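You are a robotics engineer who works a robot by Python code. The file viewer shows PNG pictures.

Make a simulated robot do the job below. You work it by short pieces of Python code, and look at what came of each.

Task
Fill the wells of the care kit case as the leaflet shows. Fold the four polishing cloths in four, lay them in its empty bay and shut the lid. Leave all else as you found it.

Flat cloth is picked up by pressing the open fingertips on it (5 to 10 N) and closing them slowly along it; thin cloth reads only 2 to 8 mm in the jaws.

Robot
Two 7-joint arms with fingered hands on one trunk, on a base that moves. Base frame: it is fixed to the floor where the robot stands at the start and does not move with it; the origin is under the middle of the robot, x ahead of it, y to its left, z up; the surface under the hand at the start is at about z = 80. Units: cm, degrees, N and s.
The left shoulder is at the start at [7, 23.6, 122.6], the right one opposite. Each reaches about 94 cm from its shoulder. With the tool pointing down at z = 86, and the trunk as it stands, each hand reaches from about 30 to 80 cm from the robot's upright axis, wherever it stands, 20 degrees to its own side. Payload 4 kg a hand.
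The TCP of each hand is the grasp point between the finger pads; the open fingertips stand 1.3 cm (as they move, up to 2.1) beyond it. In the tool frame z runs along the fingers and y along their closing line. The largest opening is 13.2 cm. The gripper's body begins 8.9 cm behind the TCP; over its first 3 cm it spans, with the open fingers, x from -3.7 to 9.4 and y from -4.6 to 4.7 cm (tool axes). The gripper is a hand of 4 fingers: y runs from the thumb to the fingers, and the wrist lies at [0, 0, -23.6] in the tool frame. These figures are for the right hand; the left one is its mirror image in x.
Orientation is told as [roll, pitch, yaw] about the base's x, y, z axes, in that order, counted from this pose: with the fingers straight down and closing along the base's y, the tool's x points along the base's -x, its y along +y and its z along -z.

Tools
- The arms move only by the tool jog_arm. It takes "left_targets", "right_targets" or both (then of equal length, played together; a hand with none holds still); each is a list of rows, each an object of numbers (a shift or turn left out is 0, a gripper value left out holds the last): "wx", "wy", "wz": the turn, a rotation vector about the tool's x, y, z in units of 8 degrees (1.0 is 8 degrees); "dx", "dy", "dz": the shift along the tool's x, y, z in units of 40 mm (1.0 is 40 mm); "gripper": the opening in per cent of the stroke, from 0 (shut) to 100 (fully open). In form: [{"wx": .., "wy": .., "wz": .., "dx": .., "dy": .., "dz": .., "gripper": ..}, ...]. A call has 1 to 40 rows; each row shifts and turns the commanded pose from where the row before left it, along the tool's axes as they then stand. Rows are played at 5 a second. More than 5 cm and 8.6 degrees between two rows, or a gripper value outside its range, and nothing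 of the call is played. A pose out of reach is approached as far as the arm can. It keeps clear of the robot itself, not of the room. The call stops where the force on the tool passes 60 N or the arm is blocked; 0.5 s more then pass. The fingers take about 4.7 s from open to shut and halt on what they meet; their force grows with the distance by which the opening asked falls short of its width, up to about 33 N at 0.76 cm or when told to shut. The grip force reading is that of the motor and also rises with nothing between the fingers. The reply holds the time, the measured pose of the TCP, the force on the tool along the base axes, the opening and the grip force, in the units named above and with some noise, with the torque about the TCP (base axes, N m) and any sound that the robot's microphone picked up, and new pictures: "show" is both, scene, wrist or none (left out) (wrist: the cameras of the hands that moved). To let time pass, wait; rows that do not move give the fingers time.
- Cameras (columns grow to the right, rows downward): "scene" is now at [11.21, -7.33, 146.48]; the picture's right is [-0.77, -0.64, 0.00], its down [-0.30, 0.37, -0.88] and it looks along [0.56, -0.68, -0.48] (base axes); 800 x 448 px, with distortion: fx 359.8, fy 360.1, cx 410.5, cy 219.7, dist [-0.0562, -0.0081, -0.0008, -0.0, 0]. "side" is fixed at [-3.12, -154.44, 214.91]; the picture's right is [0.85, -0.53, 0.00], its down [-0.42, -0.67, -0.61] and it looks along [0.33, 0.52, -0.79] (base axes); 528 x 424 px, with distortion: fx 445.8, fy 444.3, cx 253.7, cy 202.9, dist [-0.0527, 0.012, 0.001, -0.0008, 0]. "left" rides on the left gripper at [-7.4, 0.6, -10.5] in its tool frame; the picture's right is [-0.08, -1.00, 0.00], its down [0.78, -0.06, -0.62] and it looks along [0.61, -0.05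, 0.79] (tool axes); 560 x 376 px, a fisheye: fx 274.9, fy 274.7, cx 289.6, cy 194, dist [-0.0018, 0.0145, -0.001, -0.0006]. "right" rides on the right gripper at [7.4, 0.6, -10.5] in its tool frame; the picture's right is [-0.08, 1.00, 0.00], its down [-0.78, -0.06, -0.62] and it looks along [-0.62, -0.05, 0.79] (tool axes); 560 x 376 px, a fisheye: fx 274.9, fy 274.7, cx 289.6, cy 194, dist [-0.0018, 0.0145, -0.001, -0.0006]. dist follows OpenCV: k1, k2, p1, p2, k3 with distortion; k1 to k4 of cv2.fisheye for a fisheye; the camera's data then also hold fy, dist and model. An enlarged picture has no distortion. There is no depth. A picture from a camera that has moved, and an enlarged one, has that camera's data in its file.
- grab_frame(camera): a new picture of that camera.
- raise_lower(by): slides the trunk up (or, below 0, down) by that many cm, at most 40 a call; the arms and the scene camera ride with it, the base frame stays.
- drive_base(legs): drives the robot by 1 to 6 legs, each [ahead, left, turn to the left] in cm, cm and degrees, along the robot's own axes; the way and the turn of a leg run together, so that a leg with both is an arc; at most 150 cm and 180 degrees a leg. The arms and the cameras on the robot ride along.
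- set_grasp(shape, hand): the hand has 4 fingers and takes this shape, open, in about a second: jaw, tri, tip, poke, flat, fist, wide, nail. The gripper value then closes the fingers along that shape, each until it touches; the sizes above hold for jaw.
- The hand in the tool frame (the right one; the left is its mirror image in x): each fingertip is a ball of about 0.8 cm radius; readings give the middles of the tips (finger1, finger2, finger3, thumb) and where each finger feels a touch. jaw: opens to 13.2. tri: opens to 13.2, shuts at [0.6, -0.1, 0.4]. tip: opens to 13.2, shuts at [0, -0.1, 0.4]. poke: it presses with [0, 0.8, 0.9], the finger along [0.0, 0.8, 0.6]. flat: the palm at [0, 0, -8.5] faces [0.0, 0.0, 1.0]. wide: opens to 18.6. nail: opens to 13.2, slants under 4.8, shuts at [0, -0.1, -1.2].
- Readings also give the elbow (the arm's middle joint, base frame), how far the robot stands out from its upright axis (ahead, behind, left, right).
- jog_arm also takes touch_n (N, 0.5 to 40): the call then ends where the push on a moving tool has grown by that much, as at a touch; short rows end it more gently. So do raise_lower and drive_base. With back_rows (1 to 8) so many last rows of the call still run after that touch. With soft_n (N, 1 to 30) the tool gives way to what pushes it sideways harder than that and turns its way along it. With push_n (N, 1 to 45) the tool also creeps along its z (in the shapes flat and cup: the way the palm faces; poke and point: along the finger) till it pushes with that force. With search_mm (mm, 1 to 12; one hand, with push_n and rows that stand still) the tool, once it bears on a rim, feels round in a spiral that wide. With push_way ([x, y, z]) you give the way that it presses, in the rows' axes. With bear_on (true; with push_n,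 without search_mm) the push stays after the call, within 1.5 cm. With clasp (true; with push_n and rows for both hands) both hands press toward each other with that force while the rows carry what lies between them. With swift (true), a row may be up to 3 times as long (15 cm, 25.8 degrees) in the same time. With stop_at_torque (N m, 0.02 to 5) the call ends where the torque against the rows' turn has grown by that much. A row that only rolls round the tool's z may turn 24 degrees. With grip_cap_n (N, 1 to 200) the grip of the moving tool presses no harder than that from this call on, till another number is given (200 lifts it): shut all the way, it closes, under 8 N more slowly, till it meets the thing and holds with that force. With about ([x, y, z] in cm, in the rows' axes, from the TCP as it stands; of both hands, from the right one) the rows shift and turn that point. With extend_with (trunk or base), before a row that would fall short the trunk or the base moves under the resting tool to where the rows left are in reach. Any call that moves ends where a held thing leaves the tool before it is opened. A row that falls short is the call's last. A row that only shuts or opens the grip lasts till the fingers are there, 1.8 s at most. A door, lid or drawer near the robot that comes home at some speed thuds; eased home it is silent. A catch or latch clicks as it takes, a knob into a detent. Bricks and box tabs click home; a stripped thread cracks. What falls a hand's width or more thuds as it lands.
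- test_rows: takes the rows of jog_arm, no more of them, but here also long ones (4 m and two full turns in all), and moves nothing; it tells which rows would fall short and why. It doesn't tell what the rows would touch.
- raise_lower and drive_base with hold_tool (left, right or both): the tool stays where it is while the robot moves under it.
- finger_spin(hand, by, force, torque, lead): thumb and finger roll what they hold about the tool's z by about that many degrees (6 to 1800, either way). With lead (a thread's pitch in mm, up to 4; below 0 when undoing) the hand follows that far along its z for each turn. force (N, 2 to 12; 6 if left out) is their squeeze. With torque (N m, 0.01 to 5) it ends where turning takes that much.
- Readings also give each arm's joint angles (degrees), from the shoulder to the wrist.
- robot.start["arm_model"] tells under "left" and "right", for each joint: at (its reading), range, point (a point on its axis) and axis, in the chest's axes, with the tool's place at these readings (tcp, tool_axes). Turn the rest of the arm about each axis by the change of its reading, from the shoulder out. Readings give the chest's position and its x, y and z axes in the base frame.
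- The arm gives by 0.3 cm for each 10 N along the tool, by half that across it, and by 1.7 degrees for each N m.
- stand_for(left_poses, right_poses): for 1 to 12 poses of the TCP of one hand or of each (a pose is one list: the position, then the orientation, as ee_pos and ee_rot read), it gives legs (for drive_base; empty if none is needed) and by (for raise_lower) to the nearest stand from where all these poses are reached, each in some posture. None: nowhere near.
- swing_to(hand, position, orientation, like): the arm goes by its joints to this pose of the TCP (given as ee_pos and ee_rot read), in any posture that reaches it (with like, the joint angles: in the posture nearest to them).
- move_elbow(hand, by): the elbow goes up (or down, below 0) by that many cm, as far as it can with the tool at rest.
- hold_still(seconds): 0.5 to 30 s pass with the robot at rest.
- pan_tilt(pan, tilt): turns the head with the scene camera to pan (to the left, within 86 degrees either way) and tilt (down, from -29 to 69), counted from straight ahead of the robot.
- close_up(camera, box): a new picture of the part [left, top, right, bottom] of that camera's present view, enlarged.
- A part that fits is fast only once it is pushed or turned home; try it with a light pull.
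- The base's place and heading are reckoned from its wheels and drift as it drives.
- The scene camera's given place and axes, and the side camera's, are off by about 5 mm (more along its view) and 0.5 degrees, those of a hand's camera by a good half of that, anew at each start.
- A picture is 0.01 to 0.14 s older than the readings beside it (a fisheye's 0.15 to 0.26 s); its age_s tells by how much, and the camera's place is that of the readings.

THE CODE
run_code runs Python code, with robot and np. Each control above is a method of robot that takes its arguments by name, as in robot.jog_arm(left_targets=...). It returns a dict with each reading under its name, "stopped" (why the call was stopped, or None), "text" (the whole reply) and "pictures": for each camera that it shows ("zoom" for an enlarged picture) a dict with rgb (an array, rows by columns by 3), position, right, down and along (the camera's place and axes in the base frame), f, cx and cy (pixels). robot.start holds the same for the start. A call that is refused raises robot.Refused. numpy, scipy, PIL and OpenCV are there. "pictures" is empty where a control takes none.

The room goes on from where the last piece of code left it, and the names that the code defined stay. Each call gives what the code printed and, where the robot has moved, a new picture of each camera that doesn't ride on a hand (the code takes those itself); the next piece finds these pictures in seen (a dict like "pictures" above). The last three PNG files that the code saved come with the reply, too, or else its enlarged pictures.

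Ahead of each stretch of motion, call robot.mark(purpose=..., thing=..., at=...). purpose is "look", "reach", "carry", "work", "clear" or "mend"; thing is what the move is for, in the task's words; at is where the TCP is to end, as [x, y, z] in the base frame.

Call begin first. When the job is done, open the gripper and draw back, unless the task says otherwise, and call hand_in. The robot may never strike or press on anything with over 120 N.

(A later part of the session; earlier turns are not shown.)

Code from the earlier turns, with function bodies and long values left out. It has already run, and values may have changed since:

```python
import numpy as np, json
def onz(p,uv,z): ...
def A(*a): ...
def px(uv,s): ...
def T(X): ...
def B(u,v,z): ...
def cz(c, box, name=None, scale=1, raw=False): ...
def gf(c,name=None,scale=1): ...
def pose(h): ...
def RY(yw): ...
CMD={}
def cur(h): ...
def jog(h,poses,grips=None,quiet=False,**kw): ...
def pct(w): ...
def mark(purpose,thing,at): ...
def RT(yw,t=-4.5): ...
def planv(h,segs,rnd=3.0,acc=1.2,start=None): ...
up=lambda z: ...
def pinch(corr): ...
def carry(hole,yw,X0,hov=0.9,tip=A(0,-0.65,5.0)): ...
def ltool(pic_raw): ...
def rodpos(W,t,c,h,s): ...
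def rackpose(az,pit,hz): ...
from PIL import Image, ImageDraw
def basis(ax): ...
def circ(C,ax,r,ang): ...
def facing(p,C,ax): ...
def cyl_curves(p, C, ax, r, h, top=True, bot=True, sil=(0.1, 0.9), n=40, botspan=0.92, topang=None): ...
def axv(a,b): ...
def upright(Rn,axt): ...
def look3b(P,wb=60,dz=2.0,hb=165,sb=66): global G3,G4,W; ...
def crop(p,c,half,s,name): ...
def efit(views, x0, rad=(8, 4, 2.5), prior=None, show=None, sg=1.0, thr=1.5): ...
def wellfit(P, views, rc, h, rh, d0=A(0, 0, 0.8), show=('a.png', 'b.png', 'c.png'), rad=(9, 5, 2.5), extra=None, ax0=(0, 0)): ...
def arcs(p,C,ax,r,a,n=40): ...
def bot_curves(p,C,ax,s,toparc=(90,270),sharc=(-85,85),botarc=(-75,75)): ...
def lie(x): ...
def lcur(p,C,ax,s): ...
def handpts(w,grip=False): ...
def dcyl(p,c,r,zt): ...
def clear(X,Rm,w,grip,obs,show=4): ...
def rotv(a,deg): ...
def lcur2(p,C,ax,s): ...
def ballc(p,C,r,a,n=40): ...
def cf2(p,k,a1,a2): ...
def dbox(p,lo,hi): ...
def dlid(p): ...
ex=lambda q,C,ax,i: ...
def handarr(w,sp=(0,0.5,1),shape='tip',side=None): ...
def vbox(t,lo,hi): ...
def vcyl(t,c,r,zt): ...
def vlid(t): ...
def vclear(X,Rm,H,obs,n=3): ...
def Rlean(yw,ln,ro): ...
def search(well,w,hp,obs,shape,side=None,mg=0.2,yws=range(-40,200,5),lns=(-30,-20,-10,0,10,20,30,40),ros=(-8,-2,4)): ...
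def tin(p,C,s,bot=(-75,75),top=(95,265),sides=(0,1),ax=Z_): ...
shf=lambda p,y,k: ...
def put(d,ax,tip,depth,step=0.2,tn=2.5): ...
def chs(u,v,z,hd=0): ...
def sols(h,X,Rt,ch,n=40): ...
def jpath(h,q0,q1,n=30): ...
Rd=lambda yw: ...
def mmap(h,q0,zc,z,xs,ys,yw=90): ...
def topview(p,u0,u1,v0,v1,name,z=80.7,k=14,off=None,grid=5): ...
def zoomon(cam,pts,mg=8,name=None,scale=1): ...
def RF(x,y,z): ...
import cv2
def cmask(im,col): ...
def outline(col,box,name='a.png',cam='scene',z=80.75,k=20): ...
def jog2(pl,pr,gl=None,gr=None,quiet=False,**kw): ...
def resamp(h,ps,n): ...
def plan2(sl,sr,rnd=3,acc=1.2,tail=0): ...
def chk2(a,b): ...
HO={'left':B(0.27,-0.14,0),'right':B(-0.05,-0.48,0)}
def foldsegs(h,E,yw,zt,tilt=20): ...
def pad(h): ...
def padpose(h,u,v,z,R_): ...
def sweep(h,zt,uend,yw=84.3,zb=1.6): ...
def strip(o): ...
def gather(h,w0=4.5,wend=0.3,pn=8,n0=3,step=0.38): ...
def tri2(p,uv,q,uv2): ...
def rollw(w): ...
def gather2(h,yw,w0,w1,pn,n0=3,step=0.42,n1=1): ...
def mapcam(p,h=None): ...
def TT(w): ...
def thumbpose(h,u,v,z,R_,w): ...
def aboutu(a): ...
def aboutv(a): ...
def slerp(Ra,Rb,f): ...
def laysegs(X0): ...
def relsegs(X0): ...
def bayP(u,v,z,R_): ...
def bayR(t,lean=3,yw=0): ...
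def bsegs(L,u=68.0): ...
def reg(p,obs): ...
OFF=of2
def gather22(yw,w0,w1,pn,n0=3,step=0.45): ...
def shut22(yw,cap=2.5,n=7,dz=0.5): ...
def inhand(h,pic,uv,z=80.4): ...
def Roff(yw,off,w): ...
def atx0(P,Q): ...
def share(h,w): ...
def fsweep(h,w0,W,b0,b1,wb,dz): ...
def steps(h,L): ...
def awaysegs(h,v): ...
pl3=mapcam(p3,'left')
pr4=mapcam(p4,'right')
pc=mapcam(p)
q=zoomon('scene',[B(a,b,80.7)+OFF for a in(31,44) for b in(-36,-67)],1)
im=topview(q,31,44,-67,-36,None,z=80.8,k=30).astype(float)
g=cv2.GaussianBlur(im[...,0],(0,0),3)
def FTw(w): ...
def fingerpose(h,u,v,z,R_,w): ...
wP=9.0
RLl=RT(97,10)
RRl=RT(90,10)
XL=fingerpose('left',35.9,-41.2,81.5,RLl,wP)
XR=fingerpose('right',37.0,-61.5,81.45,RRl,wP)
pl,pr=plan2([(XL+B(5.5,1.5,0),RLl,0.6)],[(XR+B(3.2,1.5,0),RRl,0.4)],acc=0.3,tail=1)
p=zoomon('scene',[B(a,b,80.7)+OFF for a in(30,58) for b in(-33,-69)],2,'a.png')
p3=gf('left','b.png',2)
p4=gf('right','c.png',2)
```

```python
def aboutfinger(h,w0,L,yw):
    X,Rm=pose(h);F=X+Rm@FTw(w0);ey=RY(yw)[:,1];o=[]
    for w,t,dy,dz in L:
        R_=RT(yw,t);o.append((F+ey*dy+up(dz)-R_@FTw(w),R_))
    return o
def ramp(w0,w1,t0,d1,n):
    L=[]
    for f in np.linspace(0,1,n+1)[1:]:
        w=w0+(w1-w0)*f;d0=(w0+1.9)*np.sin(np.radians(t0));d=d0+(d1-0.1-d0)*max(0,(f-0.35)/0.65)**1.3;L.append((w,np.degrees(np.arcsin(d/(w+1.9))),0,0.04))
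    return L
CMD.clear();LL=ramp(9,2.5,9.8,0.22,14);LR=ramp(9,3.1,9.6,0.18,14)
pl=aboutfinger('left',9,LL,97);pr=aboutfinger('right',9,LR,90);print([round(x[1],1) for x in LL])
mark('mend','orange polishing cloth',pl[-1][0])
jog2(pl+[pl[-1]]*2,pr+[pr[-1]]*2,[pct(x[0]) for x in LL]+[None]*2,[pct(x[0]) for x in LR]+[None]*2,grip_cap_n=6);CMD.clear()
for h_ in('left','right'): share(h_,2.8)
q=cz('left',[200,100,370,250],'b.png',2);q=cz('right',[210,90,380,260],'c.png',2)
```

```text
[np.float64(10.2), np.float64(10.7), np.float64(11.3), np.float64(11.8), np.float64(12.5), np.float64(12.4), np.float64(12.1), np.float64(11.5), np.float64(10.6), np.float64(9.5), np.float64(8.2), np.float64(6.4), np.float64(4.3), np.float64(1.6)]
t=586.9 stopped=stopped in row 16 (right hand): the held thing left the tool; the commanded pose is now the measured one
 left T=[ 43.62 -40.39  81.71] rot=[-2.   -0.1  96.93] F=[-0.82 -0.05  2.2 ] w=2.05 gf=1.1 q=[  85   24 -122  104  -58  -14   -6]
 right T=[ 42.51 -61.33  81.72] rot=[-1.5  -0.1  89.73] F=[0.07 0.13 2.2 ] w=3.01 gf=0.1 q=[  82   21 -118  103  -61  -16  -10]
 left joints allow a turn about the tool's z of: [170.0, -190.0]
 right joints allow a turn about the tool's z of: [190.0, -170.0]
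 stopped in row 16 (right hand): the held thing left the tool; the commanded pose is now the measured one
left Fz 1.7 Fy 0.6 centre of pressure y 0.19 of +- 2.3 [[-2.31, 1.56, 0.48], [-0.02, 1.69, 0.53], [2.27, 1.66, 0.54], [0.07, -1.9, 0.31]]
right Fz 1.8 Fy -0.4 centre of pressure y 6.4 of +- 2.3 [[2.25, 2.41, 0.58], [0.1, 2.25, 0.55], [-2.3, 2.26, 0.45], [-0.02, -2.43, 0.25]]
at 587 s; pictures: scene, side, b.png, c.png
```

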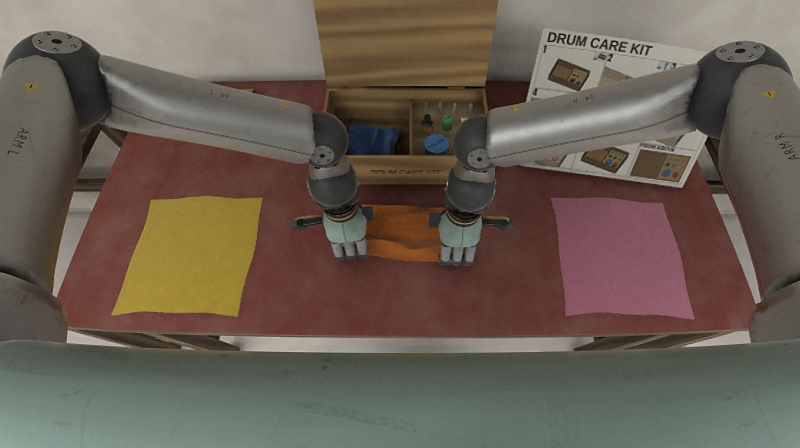

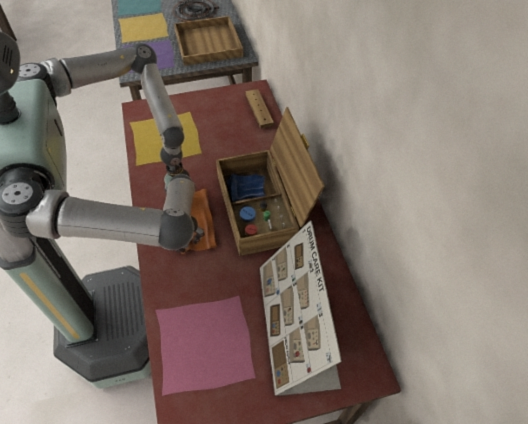

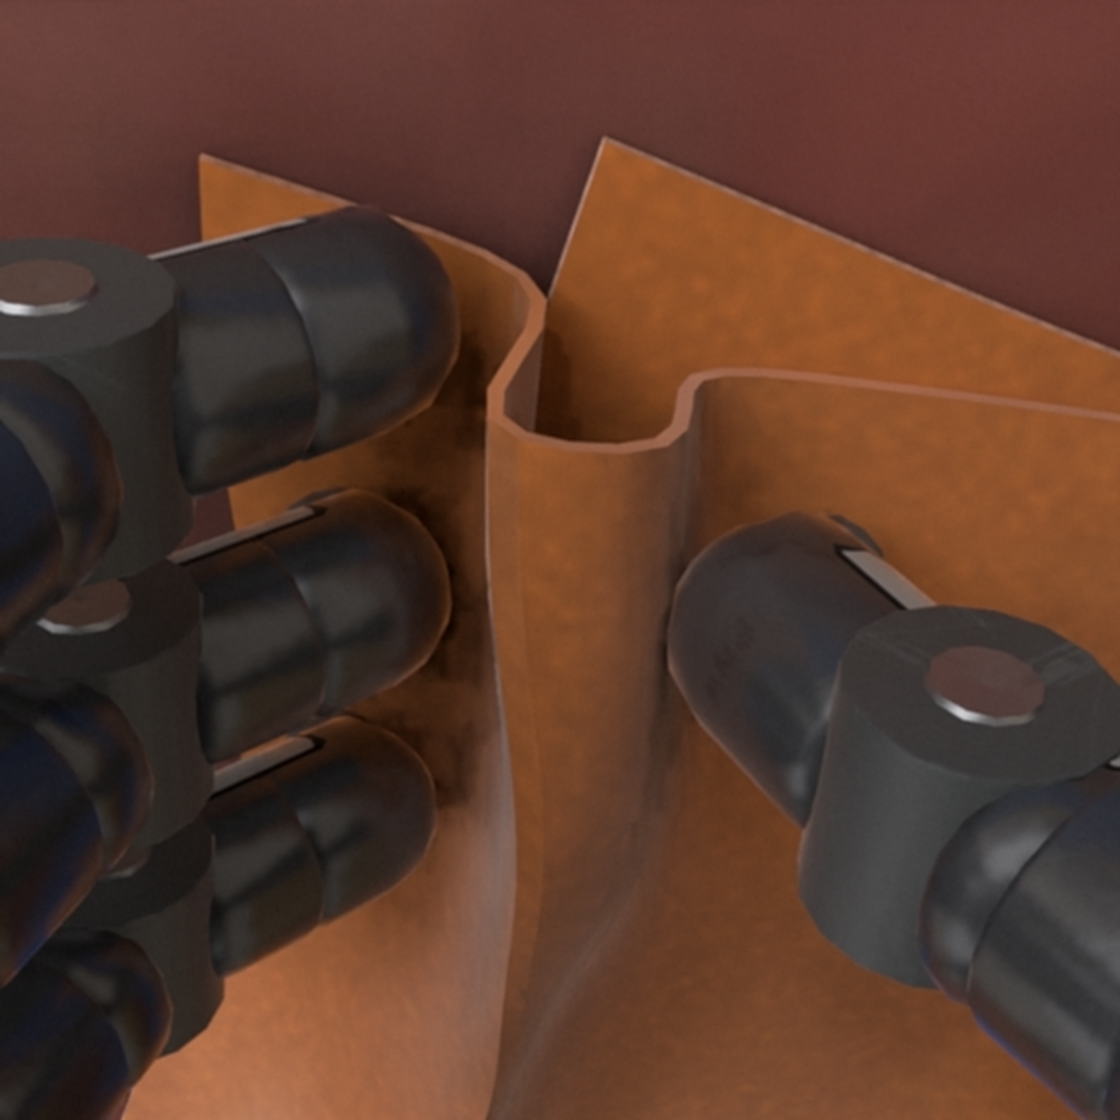

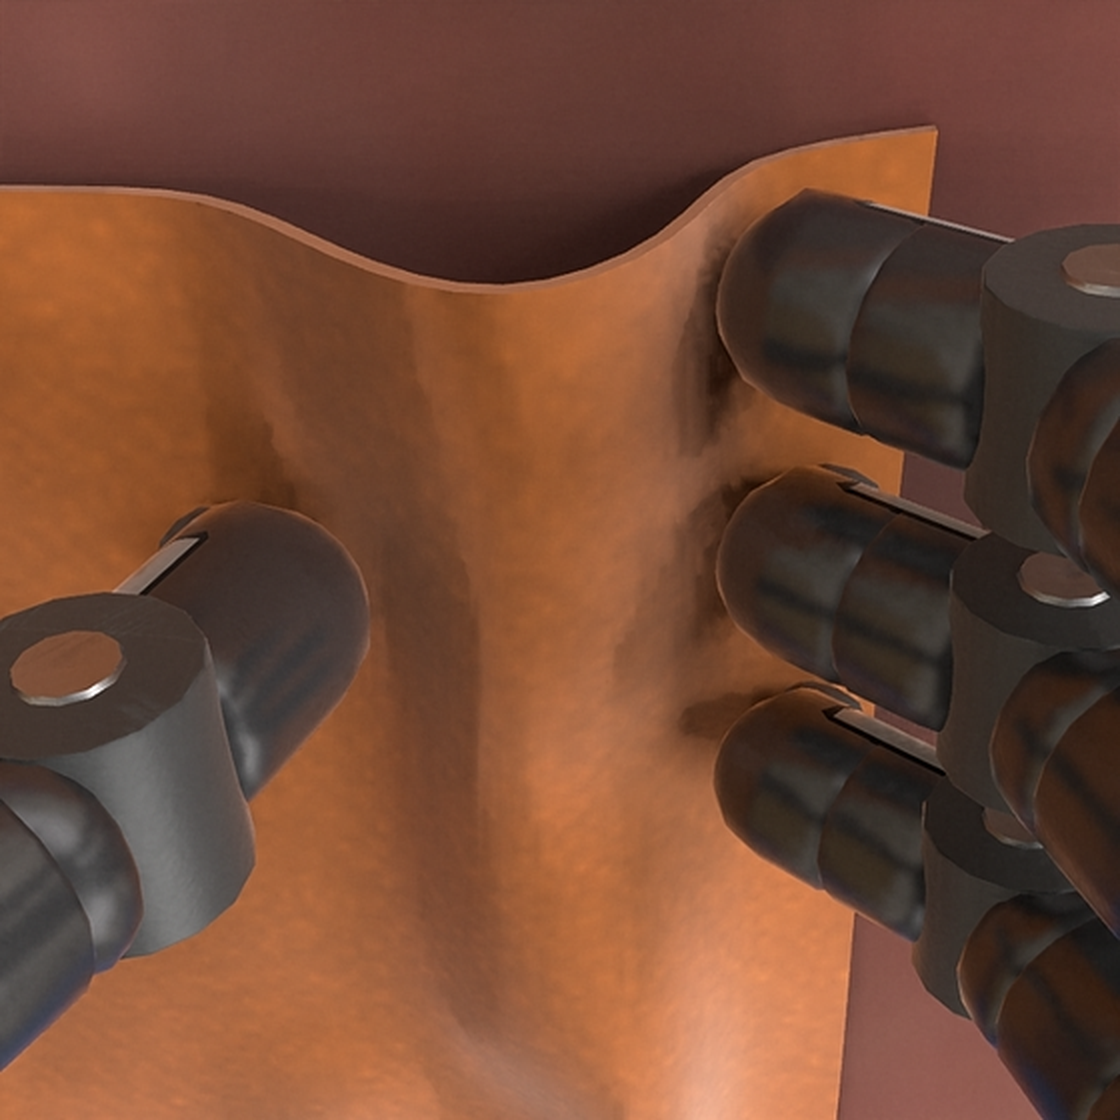

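```python
n=12
pl=steps('left',[(0,0,0)]*n);pr=steps('right',[(0,-0.03,-0.8)]*n)
jog2(pl,pr,[None,0]+[None]*(n-2),grip_cap_n=4);CMD.clear()
for h_ in('left','right'): share(h_,0.3)
q=cz('left',[200,100,370,250],'b.png',2);q=cz('right',[210,90,380,260],'c.png',2)
```

```text
t=587.4 stopped=stopped in row 1 (right hand): the held thing left the tool; the commanded pose is now the measured one
 left T=[ 43.63 -40.39  81.71] rot=[-1.9  -0.1  96.93] F=[-0.92 -0.08  2.1 ] w=2.11 gf=0.8 q=[  85   24 -122  104  -58  -14   -6]
 right T=[ 42.52 -61.33  81.71] rot=[-0.9  -0.1  89.73] F=[0.1  0.35 1.4 ] w=3.04 gf=0.0 q=[  82   21 -118  103  -61  -15  -10]
 left joints allow a turn about the tool's z of: [170.0, -190.0]
 right joints allow a turn about the tool's z of: [190.0, -170.0]
 stopped in row 1 (right hand): the held thing left the tool; the commanded pose is now the measured one
left Fz 1.6 Fy 0.7 centre of pressure y -0.39 of +- 1.1 [[-2.31, 1.56, 0.48], [-0.02, 1.69, 0.53], [2.27, 1.66, 0.54], [0.07, -1.9, 0.31]]
right Fz 1.0 Fy -0.4 centre of pressure y 7.75 of +- 1.1 [[2.24, 2.26, 0.62], [-0.02, 2.34, 0.61], [-2.34, 2.42, 0.47], [0.0, -2.51, 0.41]]
at 587 s; pictures: scene, side, b.png, c.png
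```

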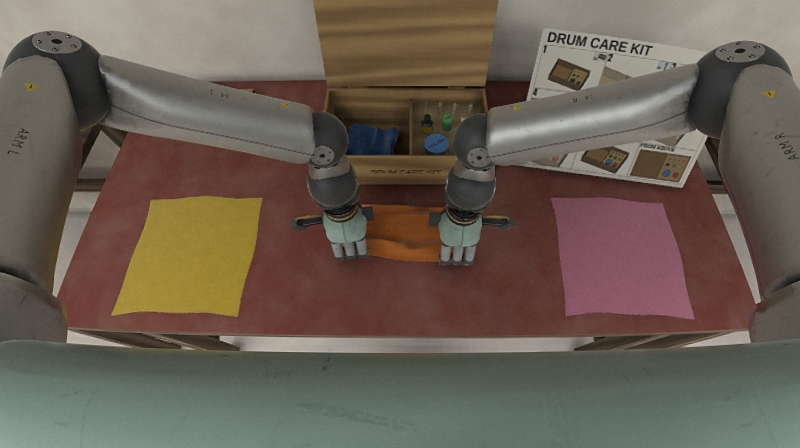

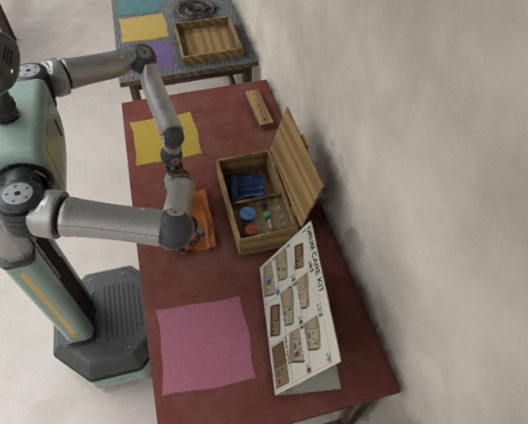

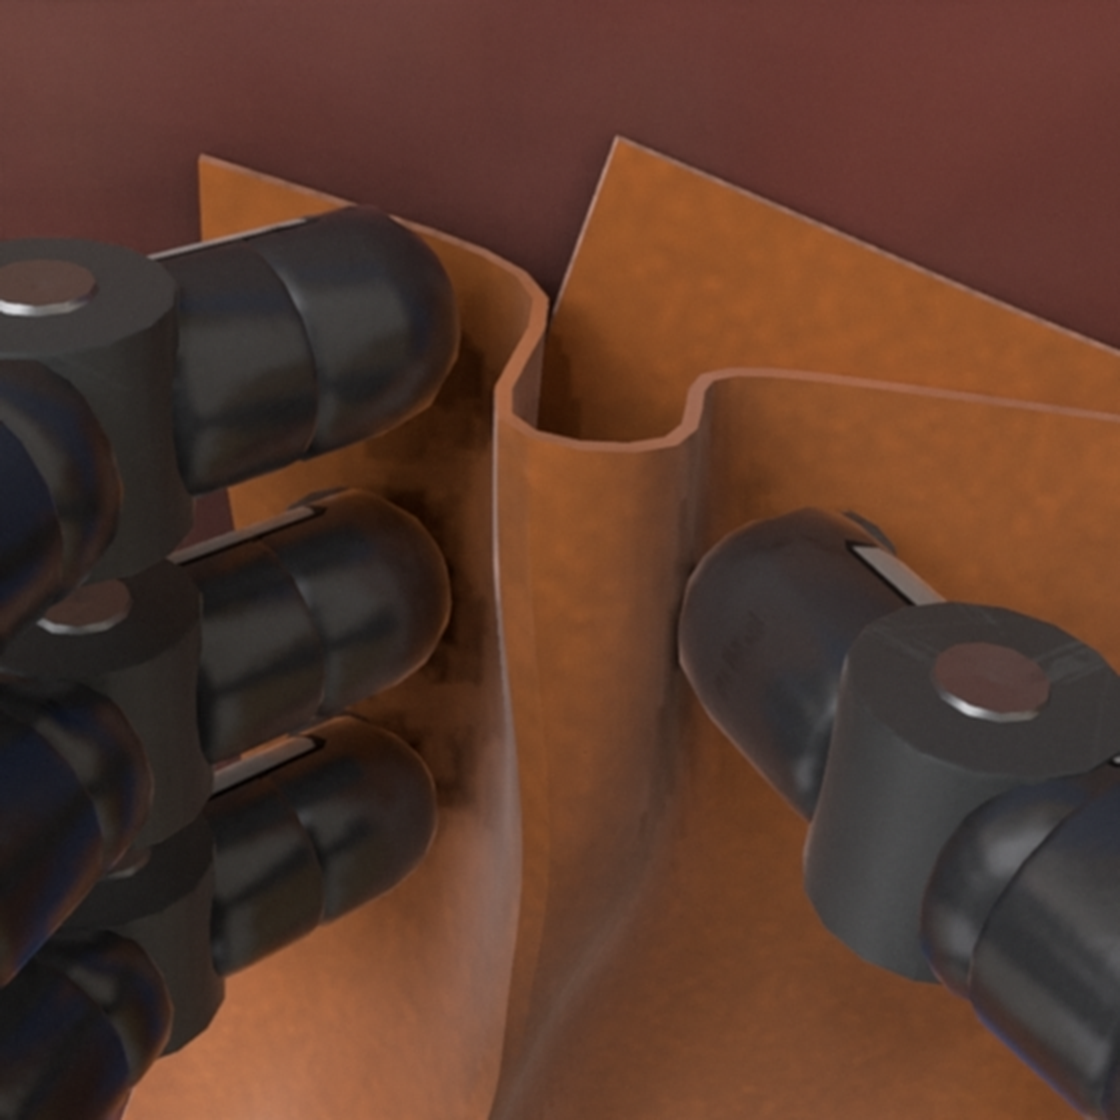

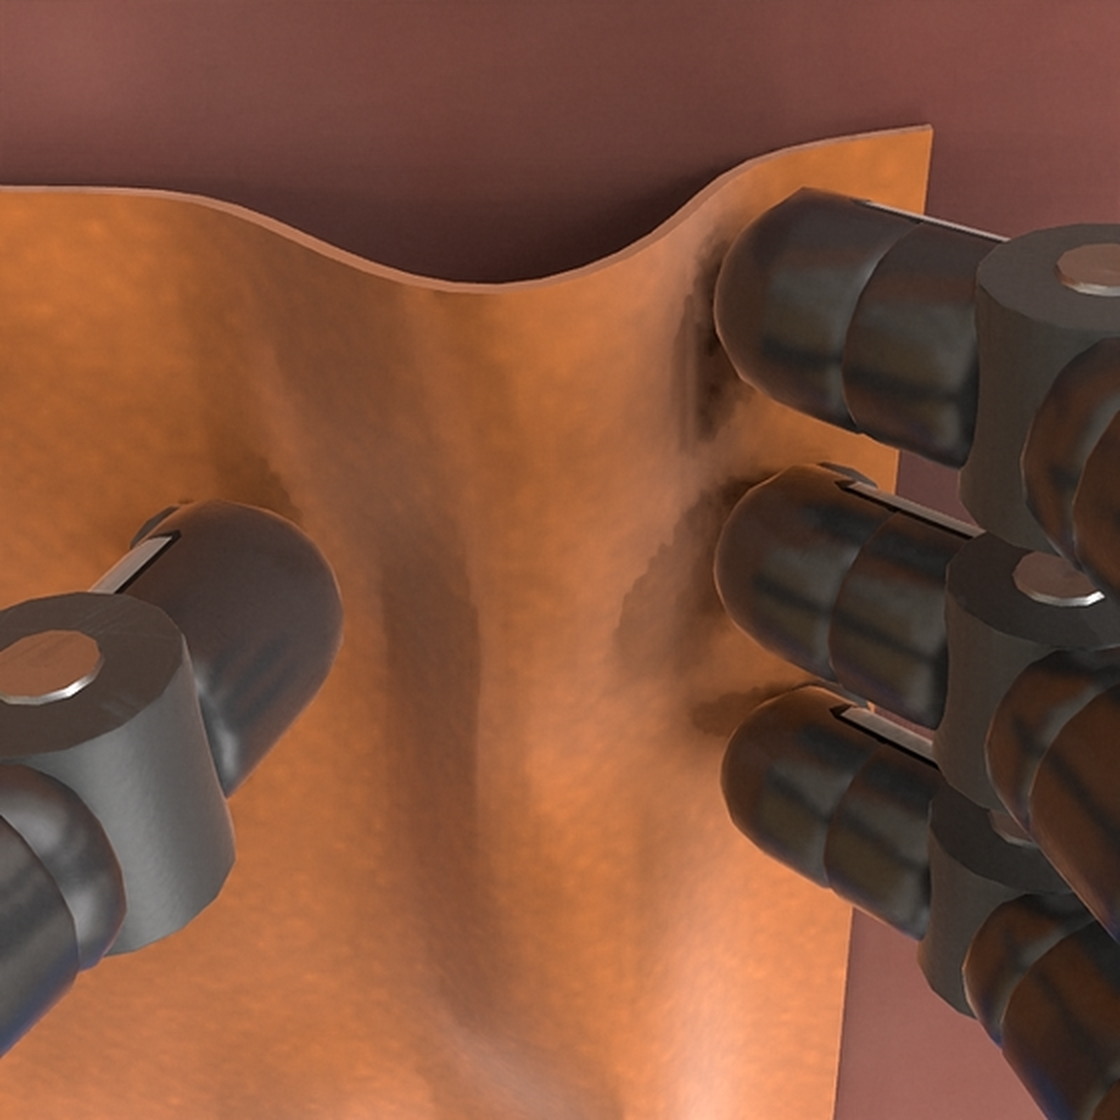

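```python
n=12
pl=steps('left',[(0,0,0)]*n);pr=steps('right',[(0,-0.08,-0.3)]*n)
jog2(pl,pr,[0]+[None]*(n-1),grip_cap_n=4,push_n=2.5);CMD.clear()
for h_ in('left','right'): share(h_,0.3)
q=cz('left',[200,100,370,250],'b.png',2);q=cz('right',[210,90,380,260],'c.png',2)
```

```text
t=590.0 stopped=None
 left T=[ 43.59 -40.41  81.67] rot=[-2.   -0.1  97.03] F=[-0.6  -0.09  1.8 ] w=1.41 gf=3.7 q=[  85   24 -122  104  -58  -14   -6]
 right T=[ 42.56 -61.31  81.82] rot=[-1.   -0.1  89.73] F=[0.13 0.57 2.4 ] w=0.0 gf=3.9 q=[  82   21 -118  103  -61  -15  -10]
 left joints allow a turn about the tool's z of: [170.0, -190.0]
 right joints allow a turn about the tool's z of: [190.0, -170.0]
left Fz 1.3 Fy 0.4 centre of pressure y -0.25 of +- 1.1 [[-2.28, 1.34, 0.44], [-0.03, 1.2, 0.41], [2.29, 1.32, 0.43], [-0.06, -1.43, 0.2]]
right Fz 2.0 Fy -0.4 centre of pressure y 5.97 of +- 1.1 [[2.32, -0.01, 0.48], [0.05, 0.95, 0.64], [-2.34, 0.32, 0.49], [-0.07, -0.95, 0.37]]
at 590 s; pictures: scene, side, b.png, c.png
```

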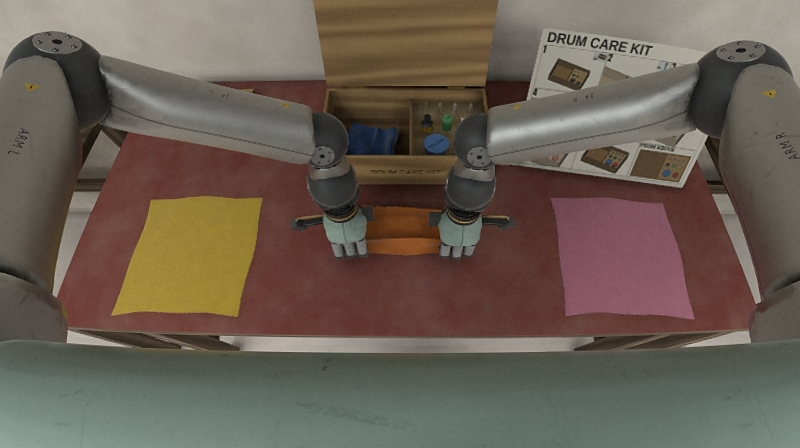

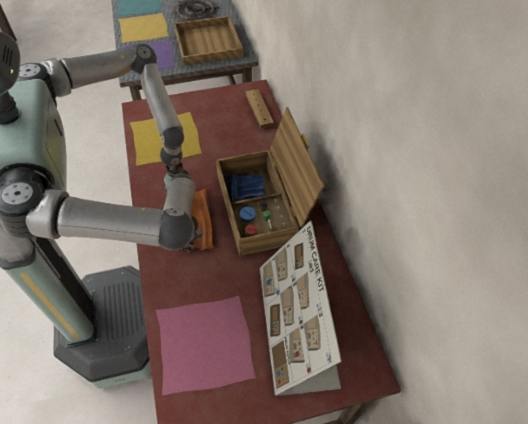

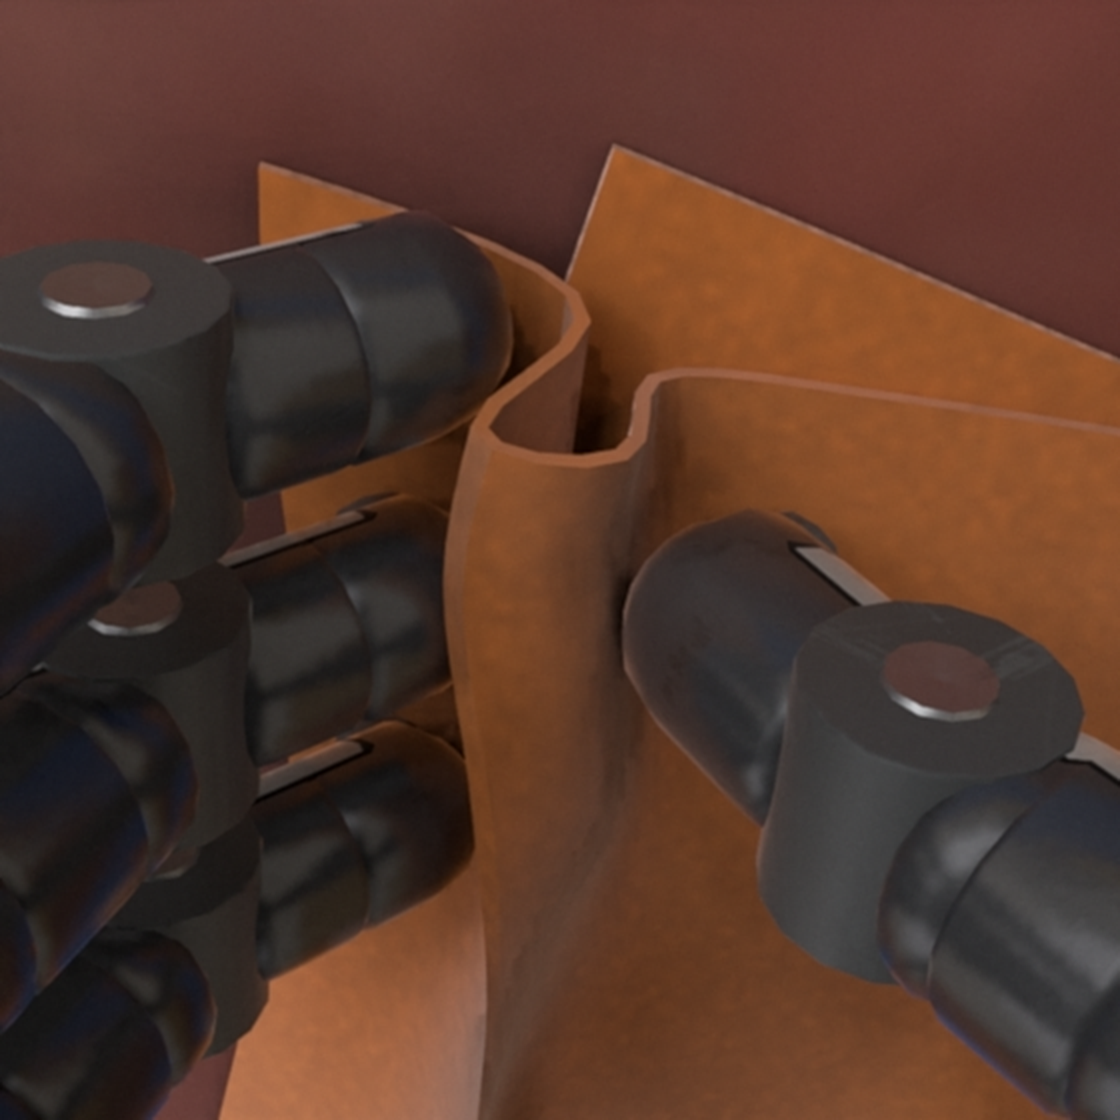

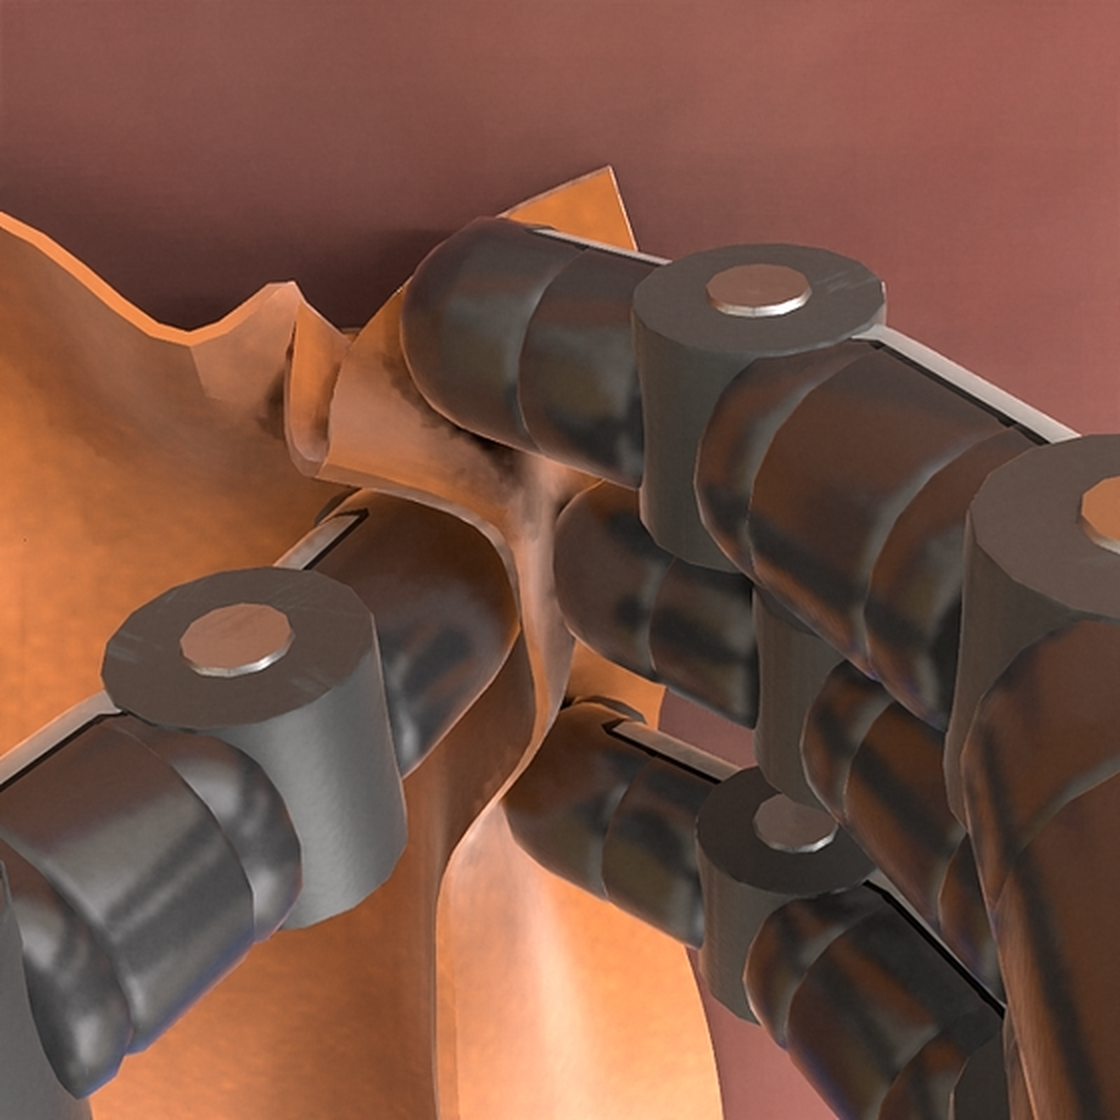

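```python
n=7
jog('left',steps('left',[(0,0.2,0)]*n),[0]+[None]*(n-1),grip_cap_n=5);CMD.clear();share('left',0.3)
q=cz('left',[200,100,370,250],'b.png',2)
```

```text
t=591.9 stopped=None
 left T=[ 43.63 -40.42  81.77] rot=[-2.   -0.1  97.03] F=[-0.47  0.16  0.6 ] w=0.86 gf=5.0 q=[  85   24 -122  104  -58  -14   -6]
 left joints allow a turn about the tool's z of: [170.0, -190.0]
left Fz 0.1 Fy 0.3 centre of pressure y -10.17 of +- 1.1 [[-2.22, 0.87, 0.4], [0.0, 0.99, 0.45], [2.23, 1.05, 0.38], [-0.04, -1.09, 0.22]]
at 592 s; pictures: scene, side, b.png
```

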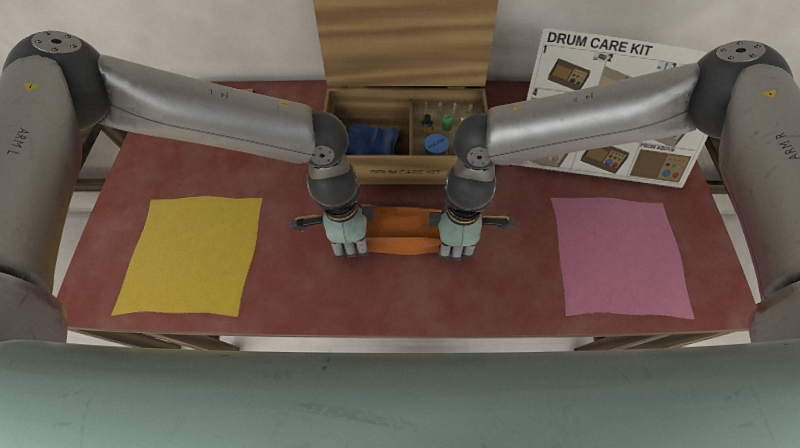

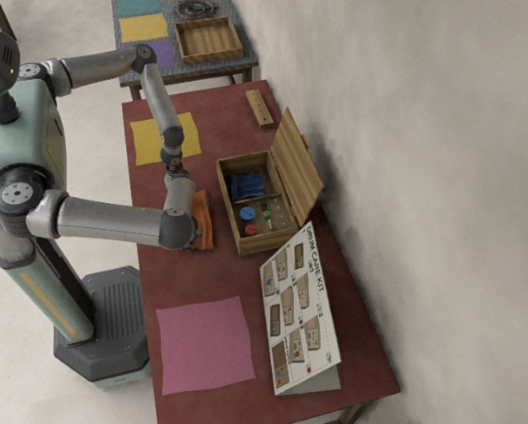

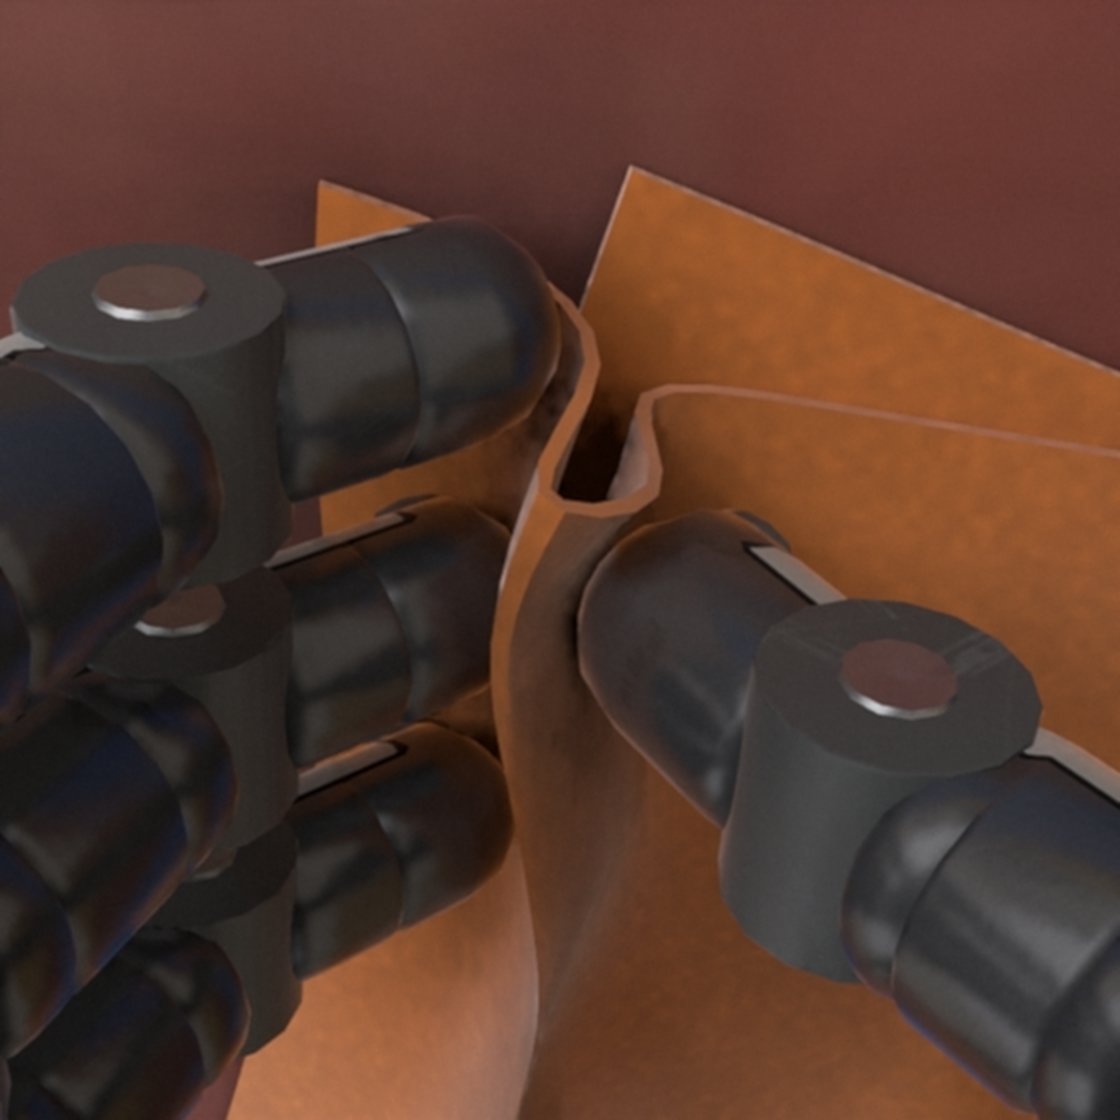

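```python
n=4
jog('left',steps('left',[(0,0.0,0)]*n),[0]+[None]*(n-1),grip_cap_n=7);CMD.clear();share('left',0.3)
```

```text
t=593.1 stopped=None
 left T=[ 43.64 -40.42  81.8 ] rot=[-2.   -0.1  96.93] F=[-0.54 -0.28  1.3 ] w=0.35 gf=6.7 q=[  85   24 -122  104  -58  -14   -6]
 left joints allow a turn about the tool's z of: [170.0, -190.0]
left Fz 0.8 Fy 0.4 centre of pressure y -6.82 of +- 1.1 [[-2.33, 0.58, 0.43], [0.07, 0.83, 0.54], [2.35, 0.71, 0.42], [-0.03, -0.85, 0.18]]
at 593 s; pictures: scene, side
```

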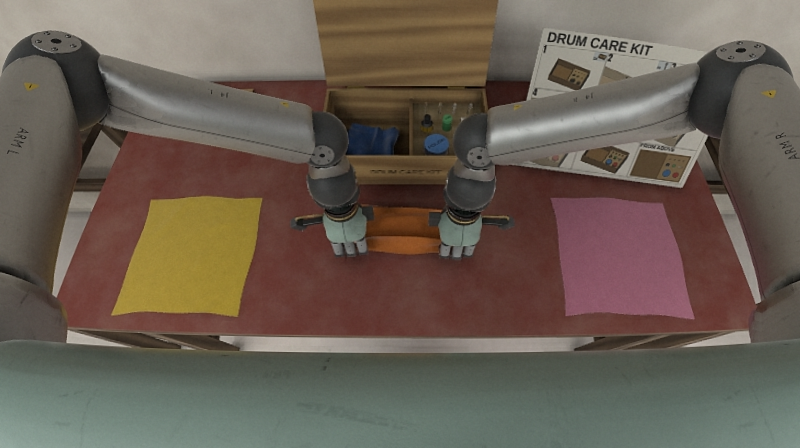

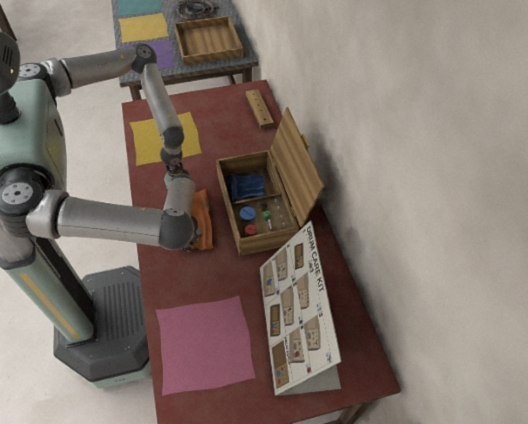

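```python
CMD.clear();XL0,RL0=pose('left');XR0,RR0=pose('right');R1=RT(90,0)
XL=B(46.5,-40.0,104.5)+OFF+HO['left'];XR=B(46.5,-60.5,104.5)+OFF+HO['right']
print(np.linalg.norm((XL0-HO['left'])-(XR0-HO['right'])))
pl,pr=plan2([(XL0+B(1,0,5),RT(94,0),1.2),(XL,R1,2.2)],[(XR0+B(1.3,0,5),R1,1.2),(XR,R1,2.2)],acc=0.5,tail=3);print(len(pl),chk2(pl,pr))
mark('work','orange polishing cloth',XL)
jog2(pl,pr)
p=zoomon('scene',[B(a,b,c)+OFF for a in(42,52) for b in(-34,-68) for c in(80.7,106)],2,'a.png')
p2=zoomon('side',[B(a,b,c) for a in(42,52) for b in(-36,-66) for c in (81,106)],2,'b.png',2)
p3=gf('left','c.png',2);p4=gf('right')
```

```text
20.557673467161138
19 True
t=597.0 stopped=None
 left T=[ 46.8  -40.97 104.41] rot=[-0.1   0.1  90.33] F=[-0.38  0.2   0.3 ] w=0.35 gf=7.0 q=[ 112   28 -113  114  -71   13   -6]
 right T=[ 46.6  -61.86 104.39] rot=[ 0.5  -0.1  89.83] F=[ 0.    0.32 -0.1 ] w=0.0 gf=4.2 q=[ 113   24 -114  112  -69   15   -4]
 left joints allow a turn about the tool's z of: [170.0, -180.0]
 right joints allow a turn about the tool's z of: [180.0, -180.0]
at 597 s; pictures: scene, side, a.png, b.png, c.png
```

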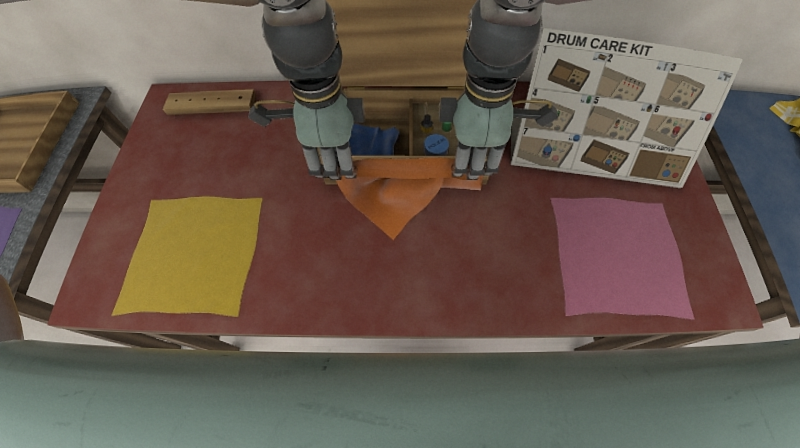

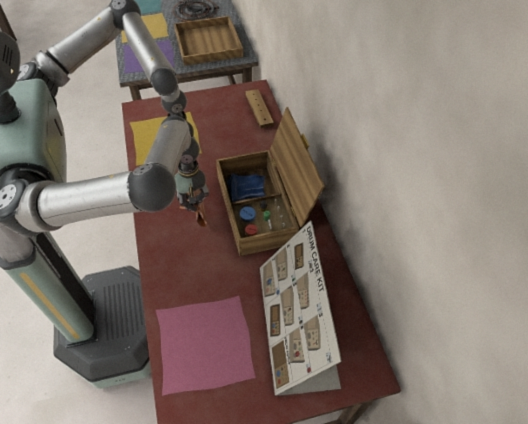

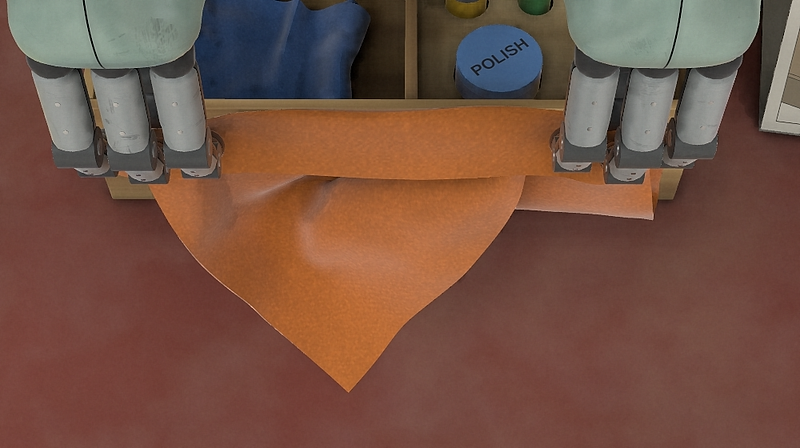

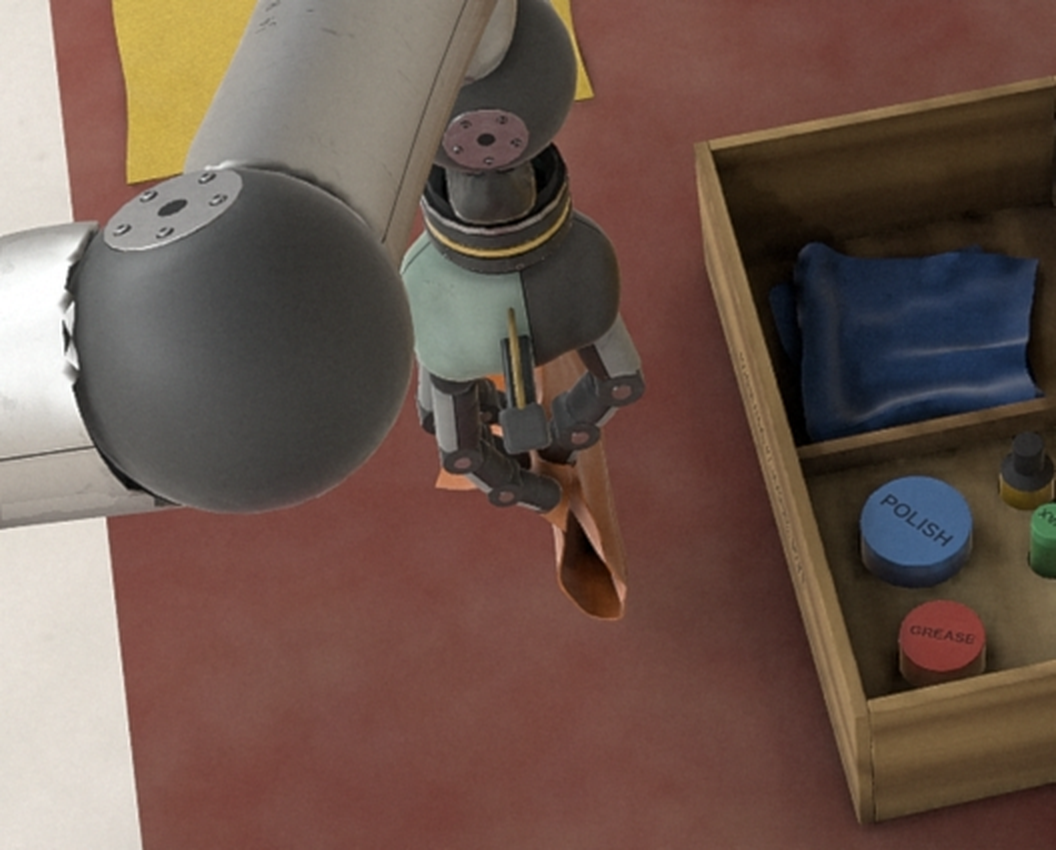

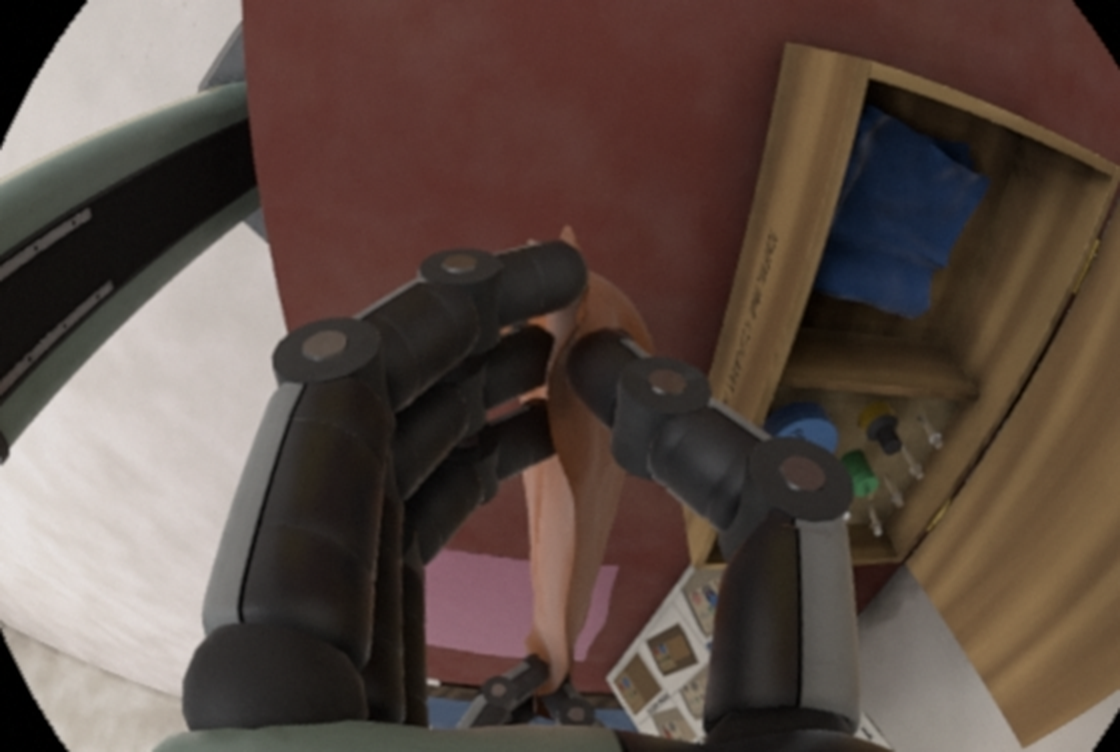

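```python
def towsegs(h,v,zend):
    return [(B(u,v,z)+OFF+HO[h],R1,s) for u,z,s in((48.5,102.5,1.6),(39.5,94.0,1.8),(31.0,zend,1.5))]
pl,pr=plan2(towsegs('left',-40.0,85.0),towsegs('right',-60.5,85.0),rnd=1.2,acc=0.6);print(len(pl),chk2(pl,pr))
mark('mend','orange polishing cloth',pr[-1][0])
jog2(pl,pr)
X,Rm=cur('right');ps=[(X,Rm)]*5+planv('right',[(X+up(3),Rm,1.2)],acc=0.7)+[(X+up(3),Rm)]*2
jog('right',ps,[pct(4.5)]+[None]*(len(ps)-1))
p=zoomon('scene',[B(a,b,80.7)+OFF for a in(25,55) for b in(-34,-68)],2,'a.png')
p3=gf('left','b.png',2);p4=gf('right','c.png',2)
```

```text
20 True
t=601.3 stopped=None
 left T=[ 31.21 -40.96  84.99] rot=[ 0.    0.   89.93] F=[-0.51 -0.06  0.5 ] w=0.35 gf=7.4 q=[  88   23 -126  127  -60  -22    8]
 right T=[ 30.94 -61.8   85.05] rot=[ 0.5  -0.1  89.83] F=[0.1  0.35 0.1 ] w=0.0 gf=4.4 q=[  90   18 -126  125  -59  -20   12]
 left joints allow a turn about the tool's z of: [180.0, -170.0]
 right joints allow a turn about the tool's z of: [160.0, -190.0]
t=604.5 stopped=None
 right T=[ 30.95 -61.89  88.08] rot=[ 0.5  -0.1  89.83] F=[0.07 0.44 0.  ] w=4.35 gf=0.1 q=[  93   19 -124  129  -61  -17   15]
 right joints allow a turn about the tool's z of: [160.0, -190.0]
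at 605 s; pictures: scene, side, a.png, b.png, c.png
```

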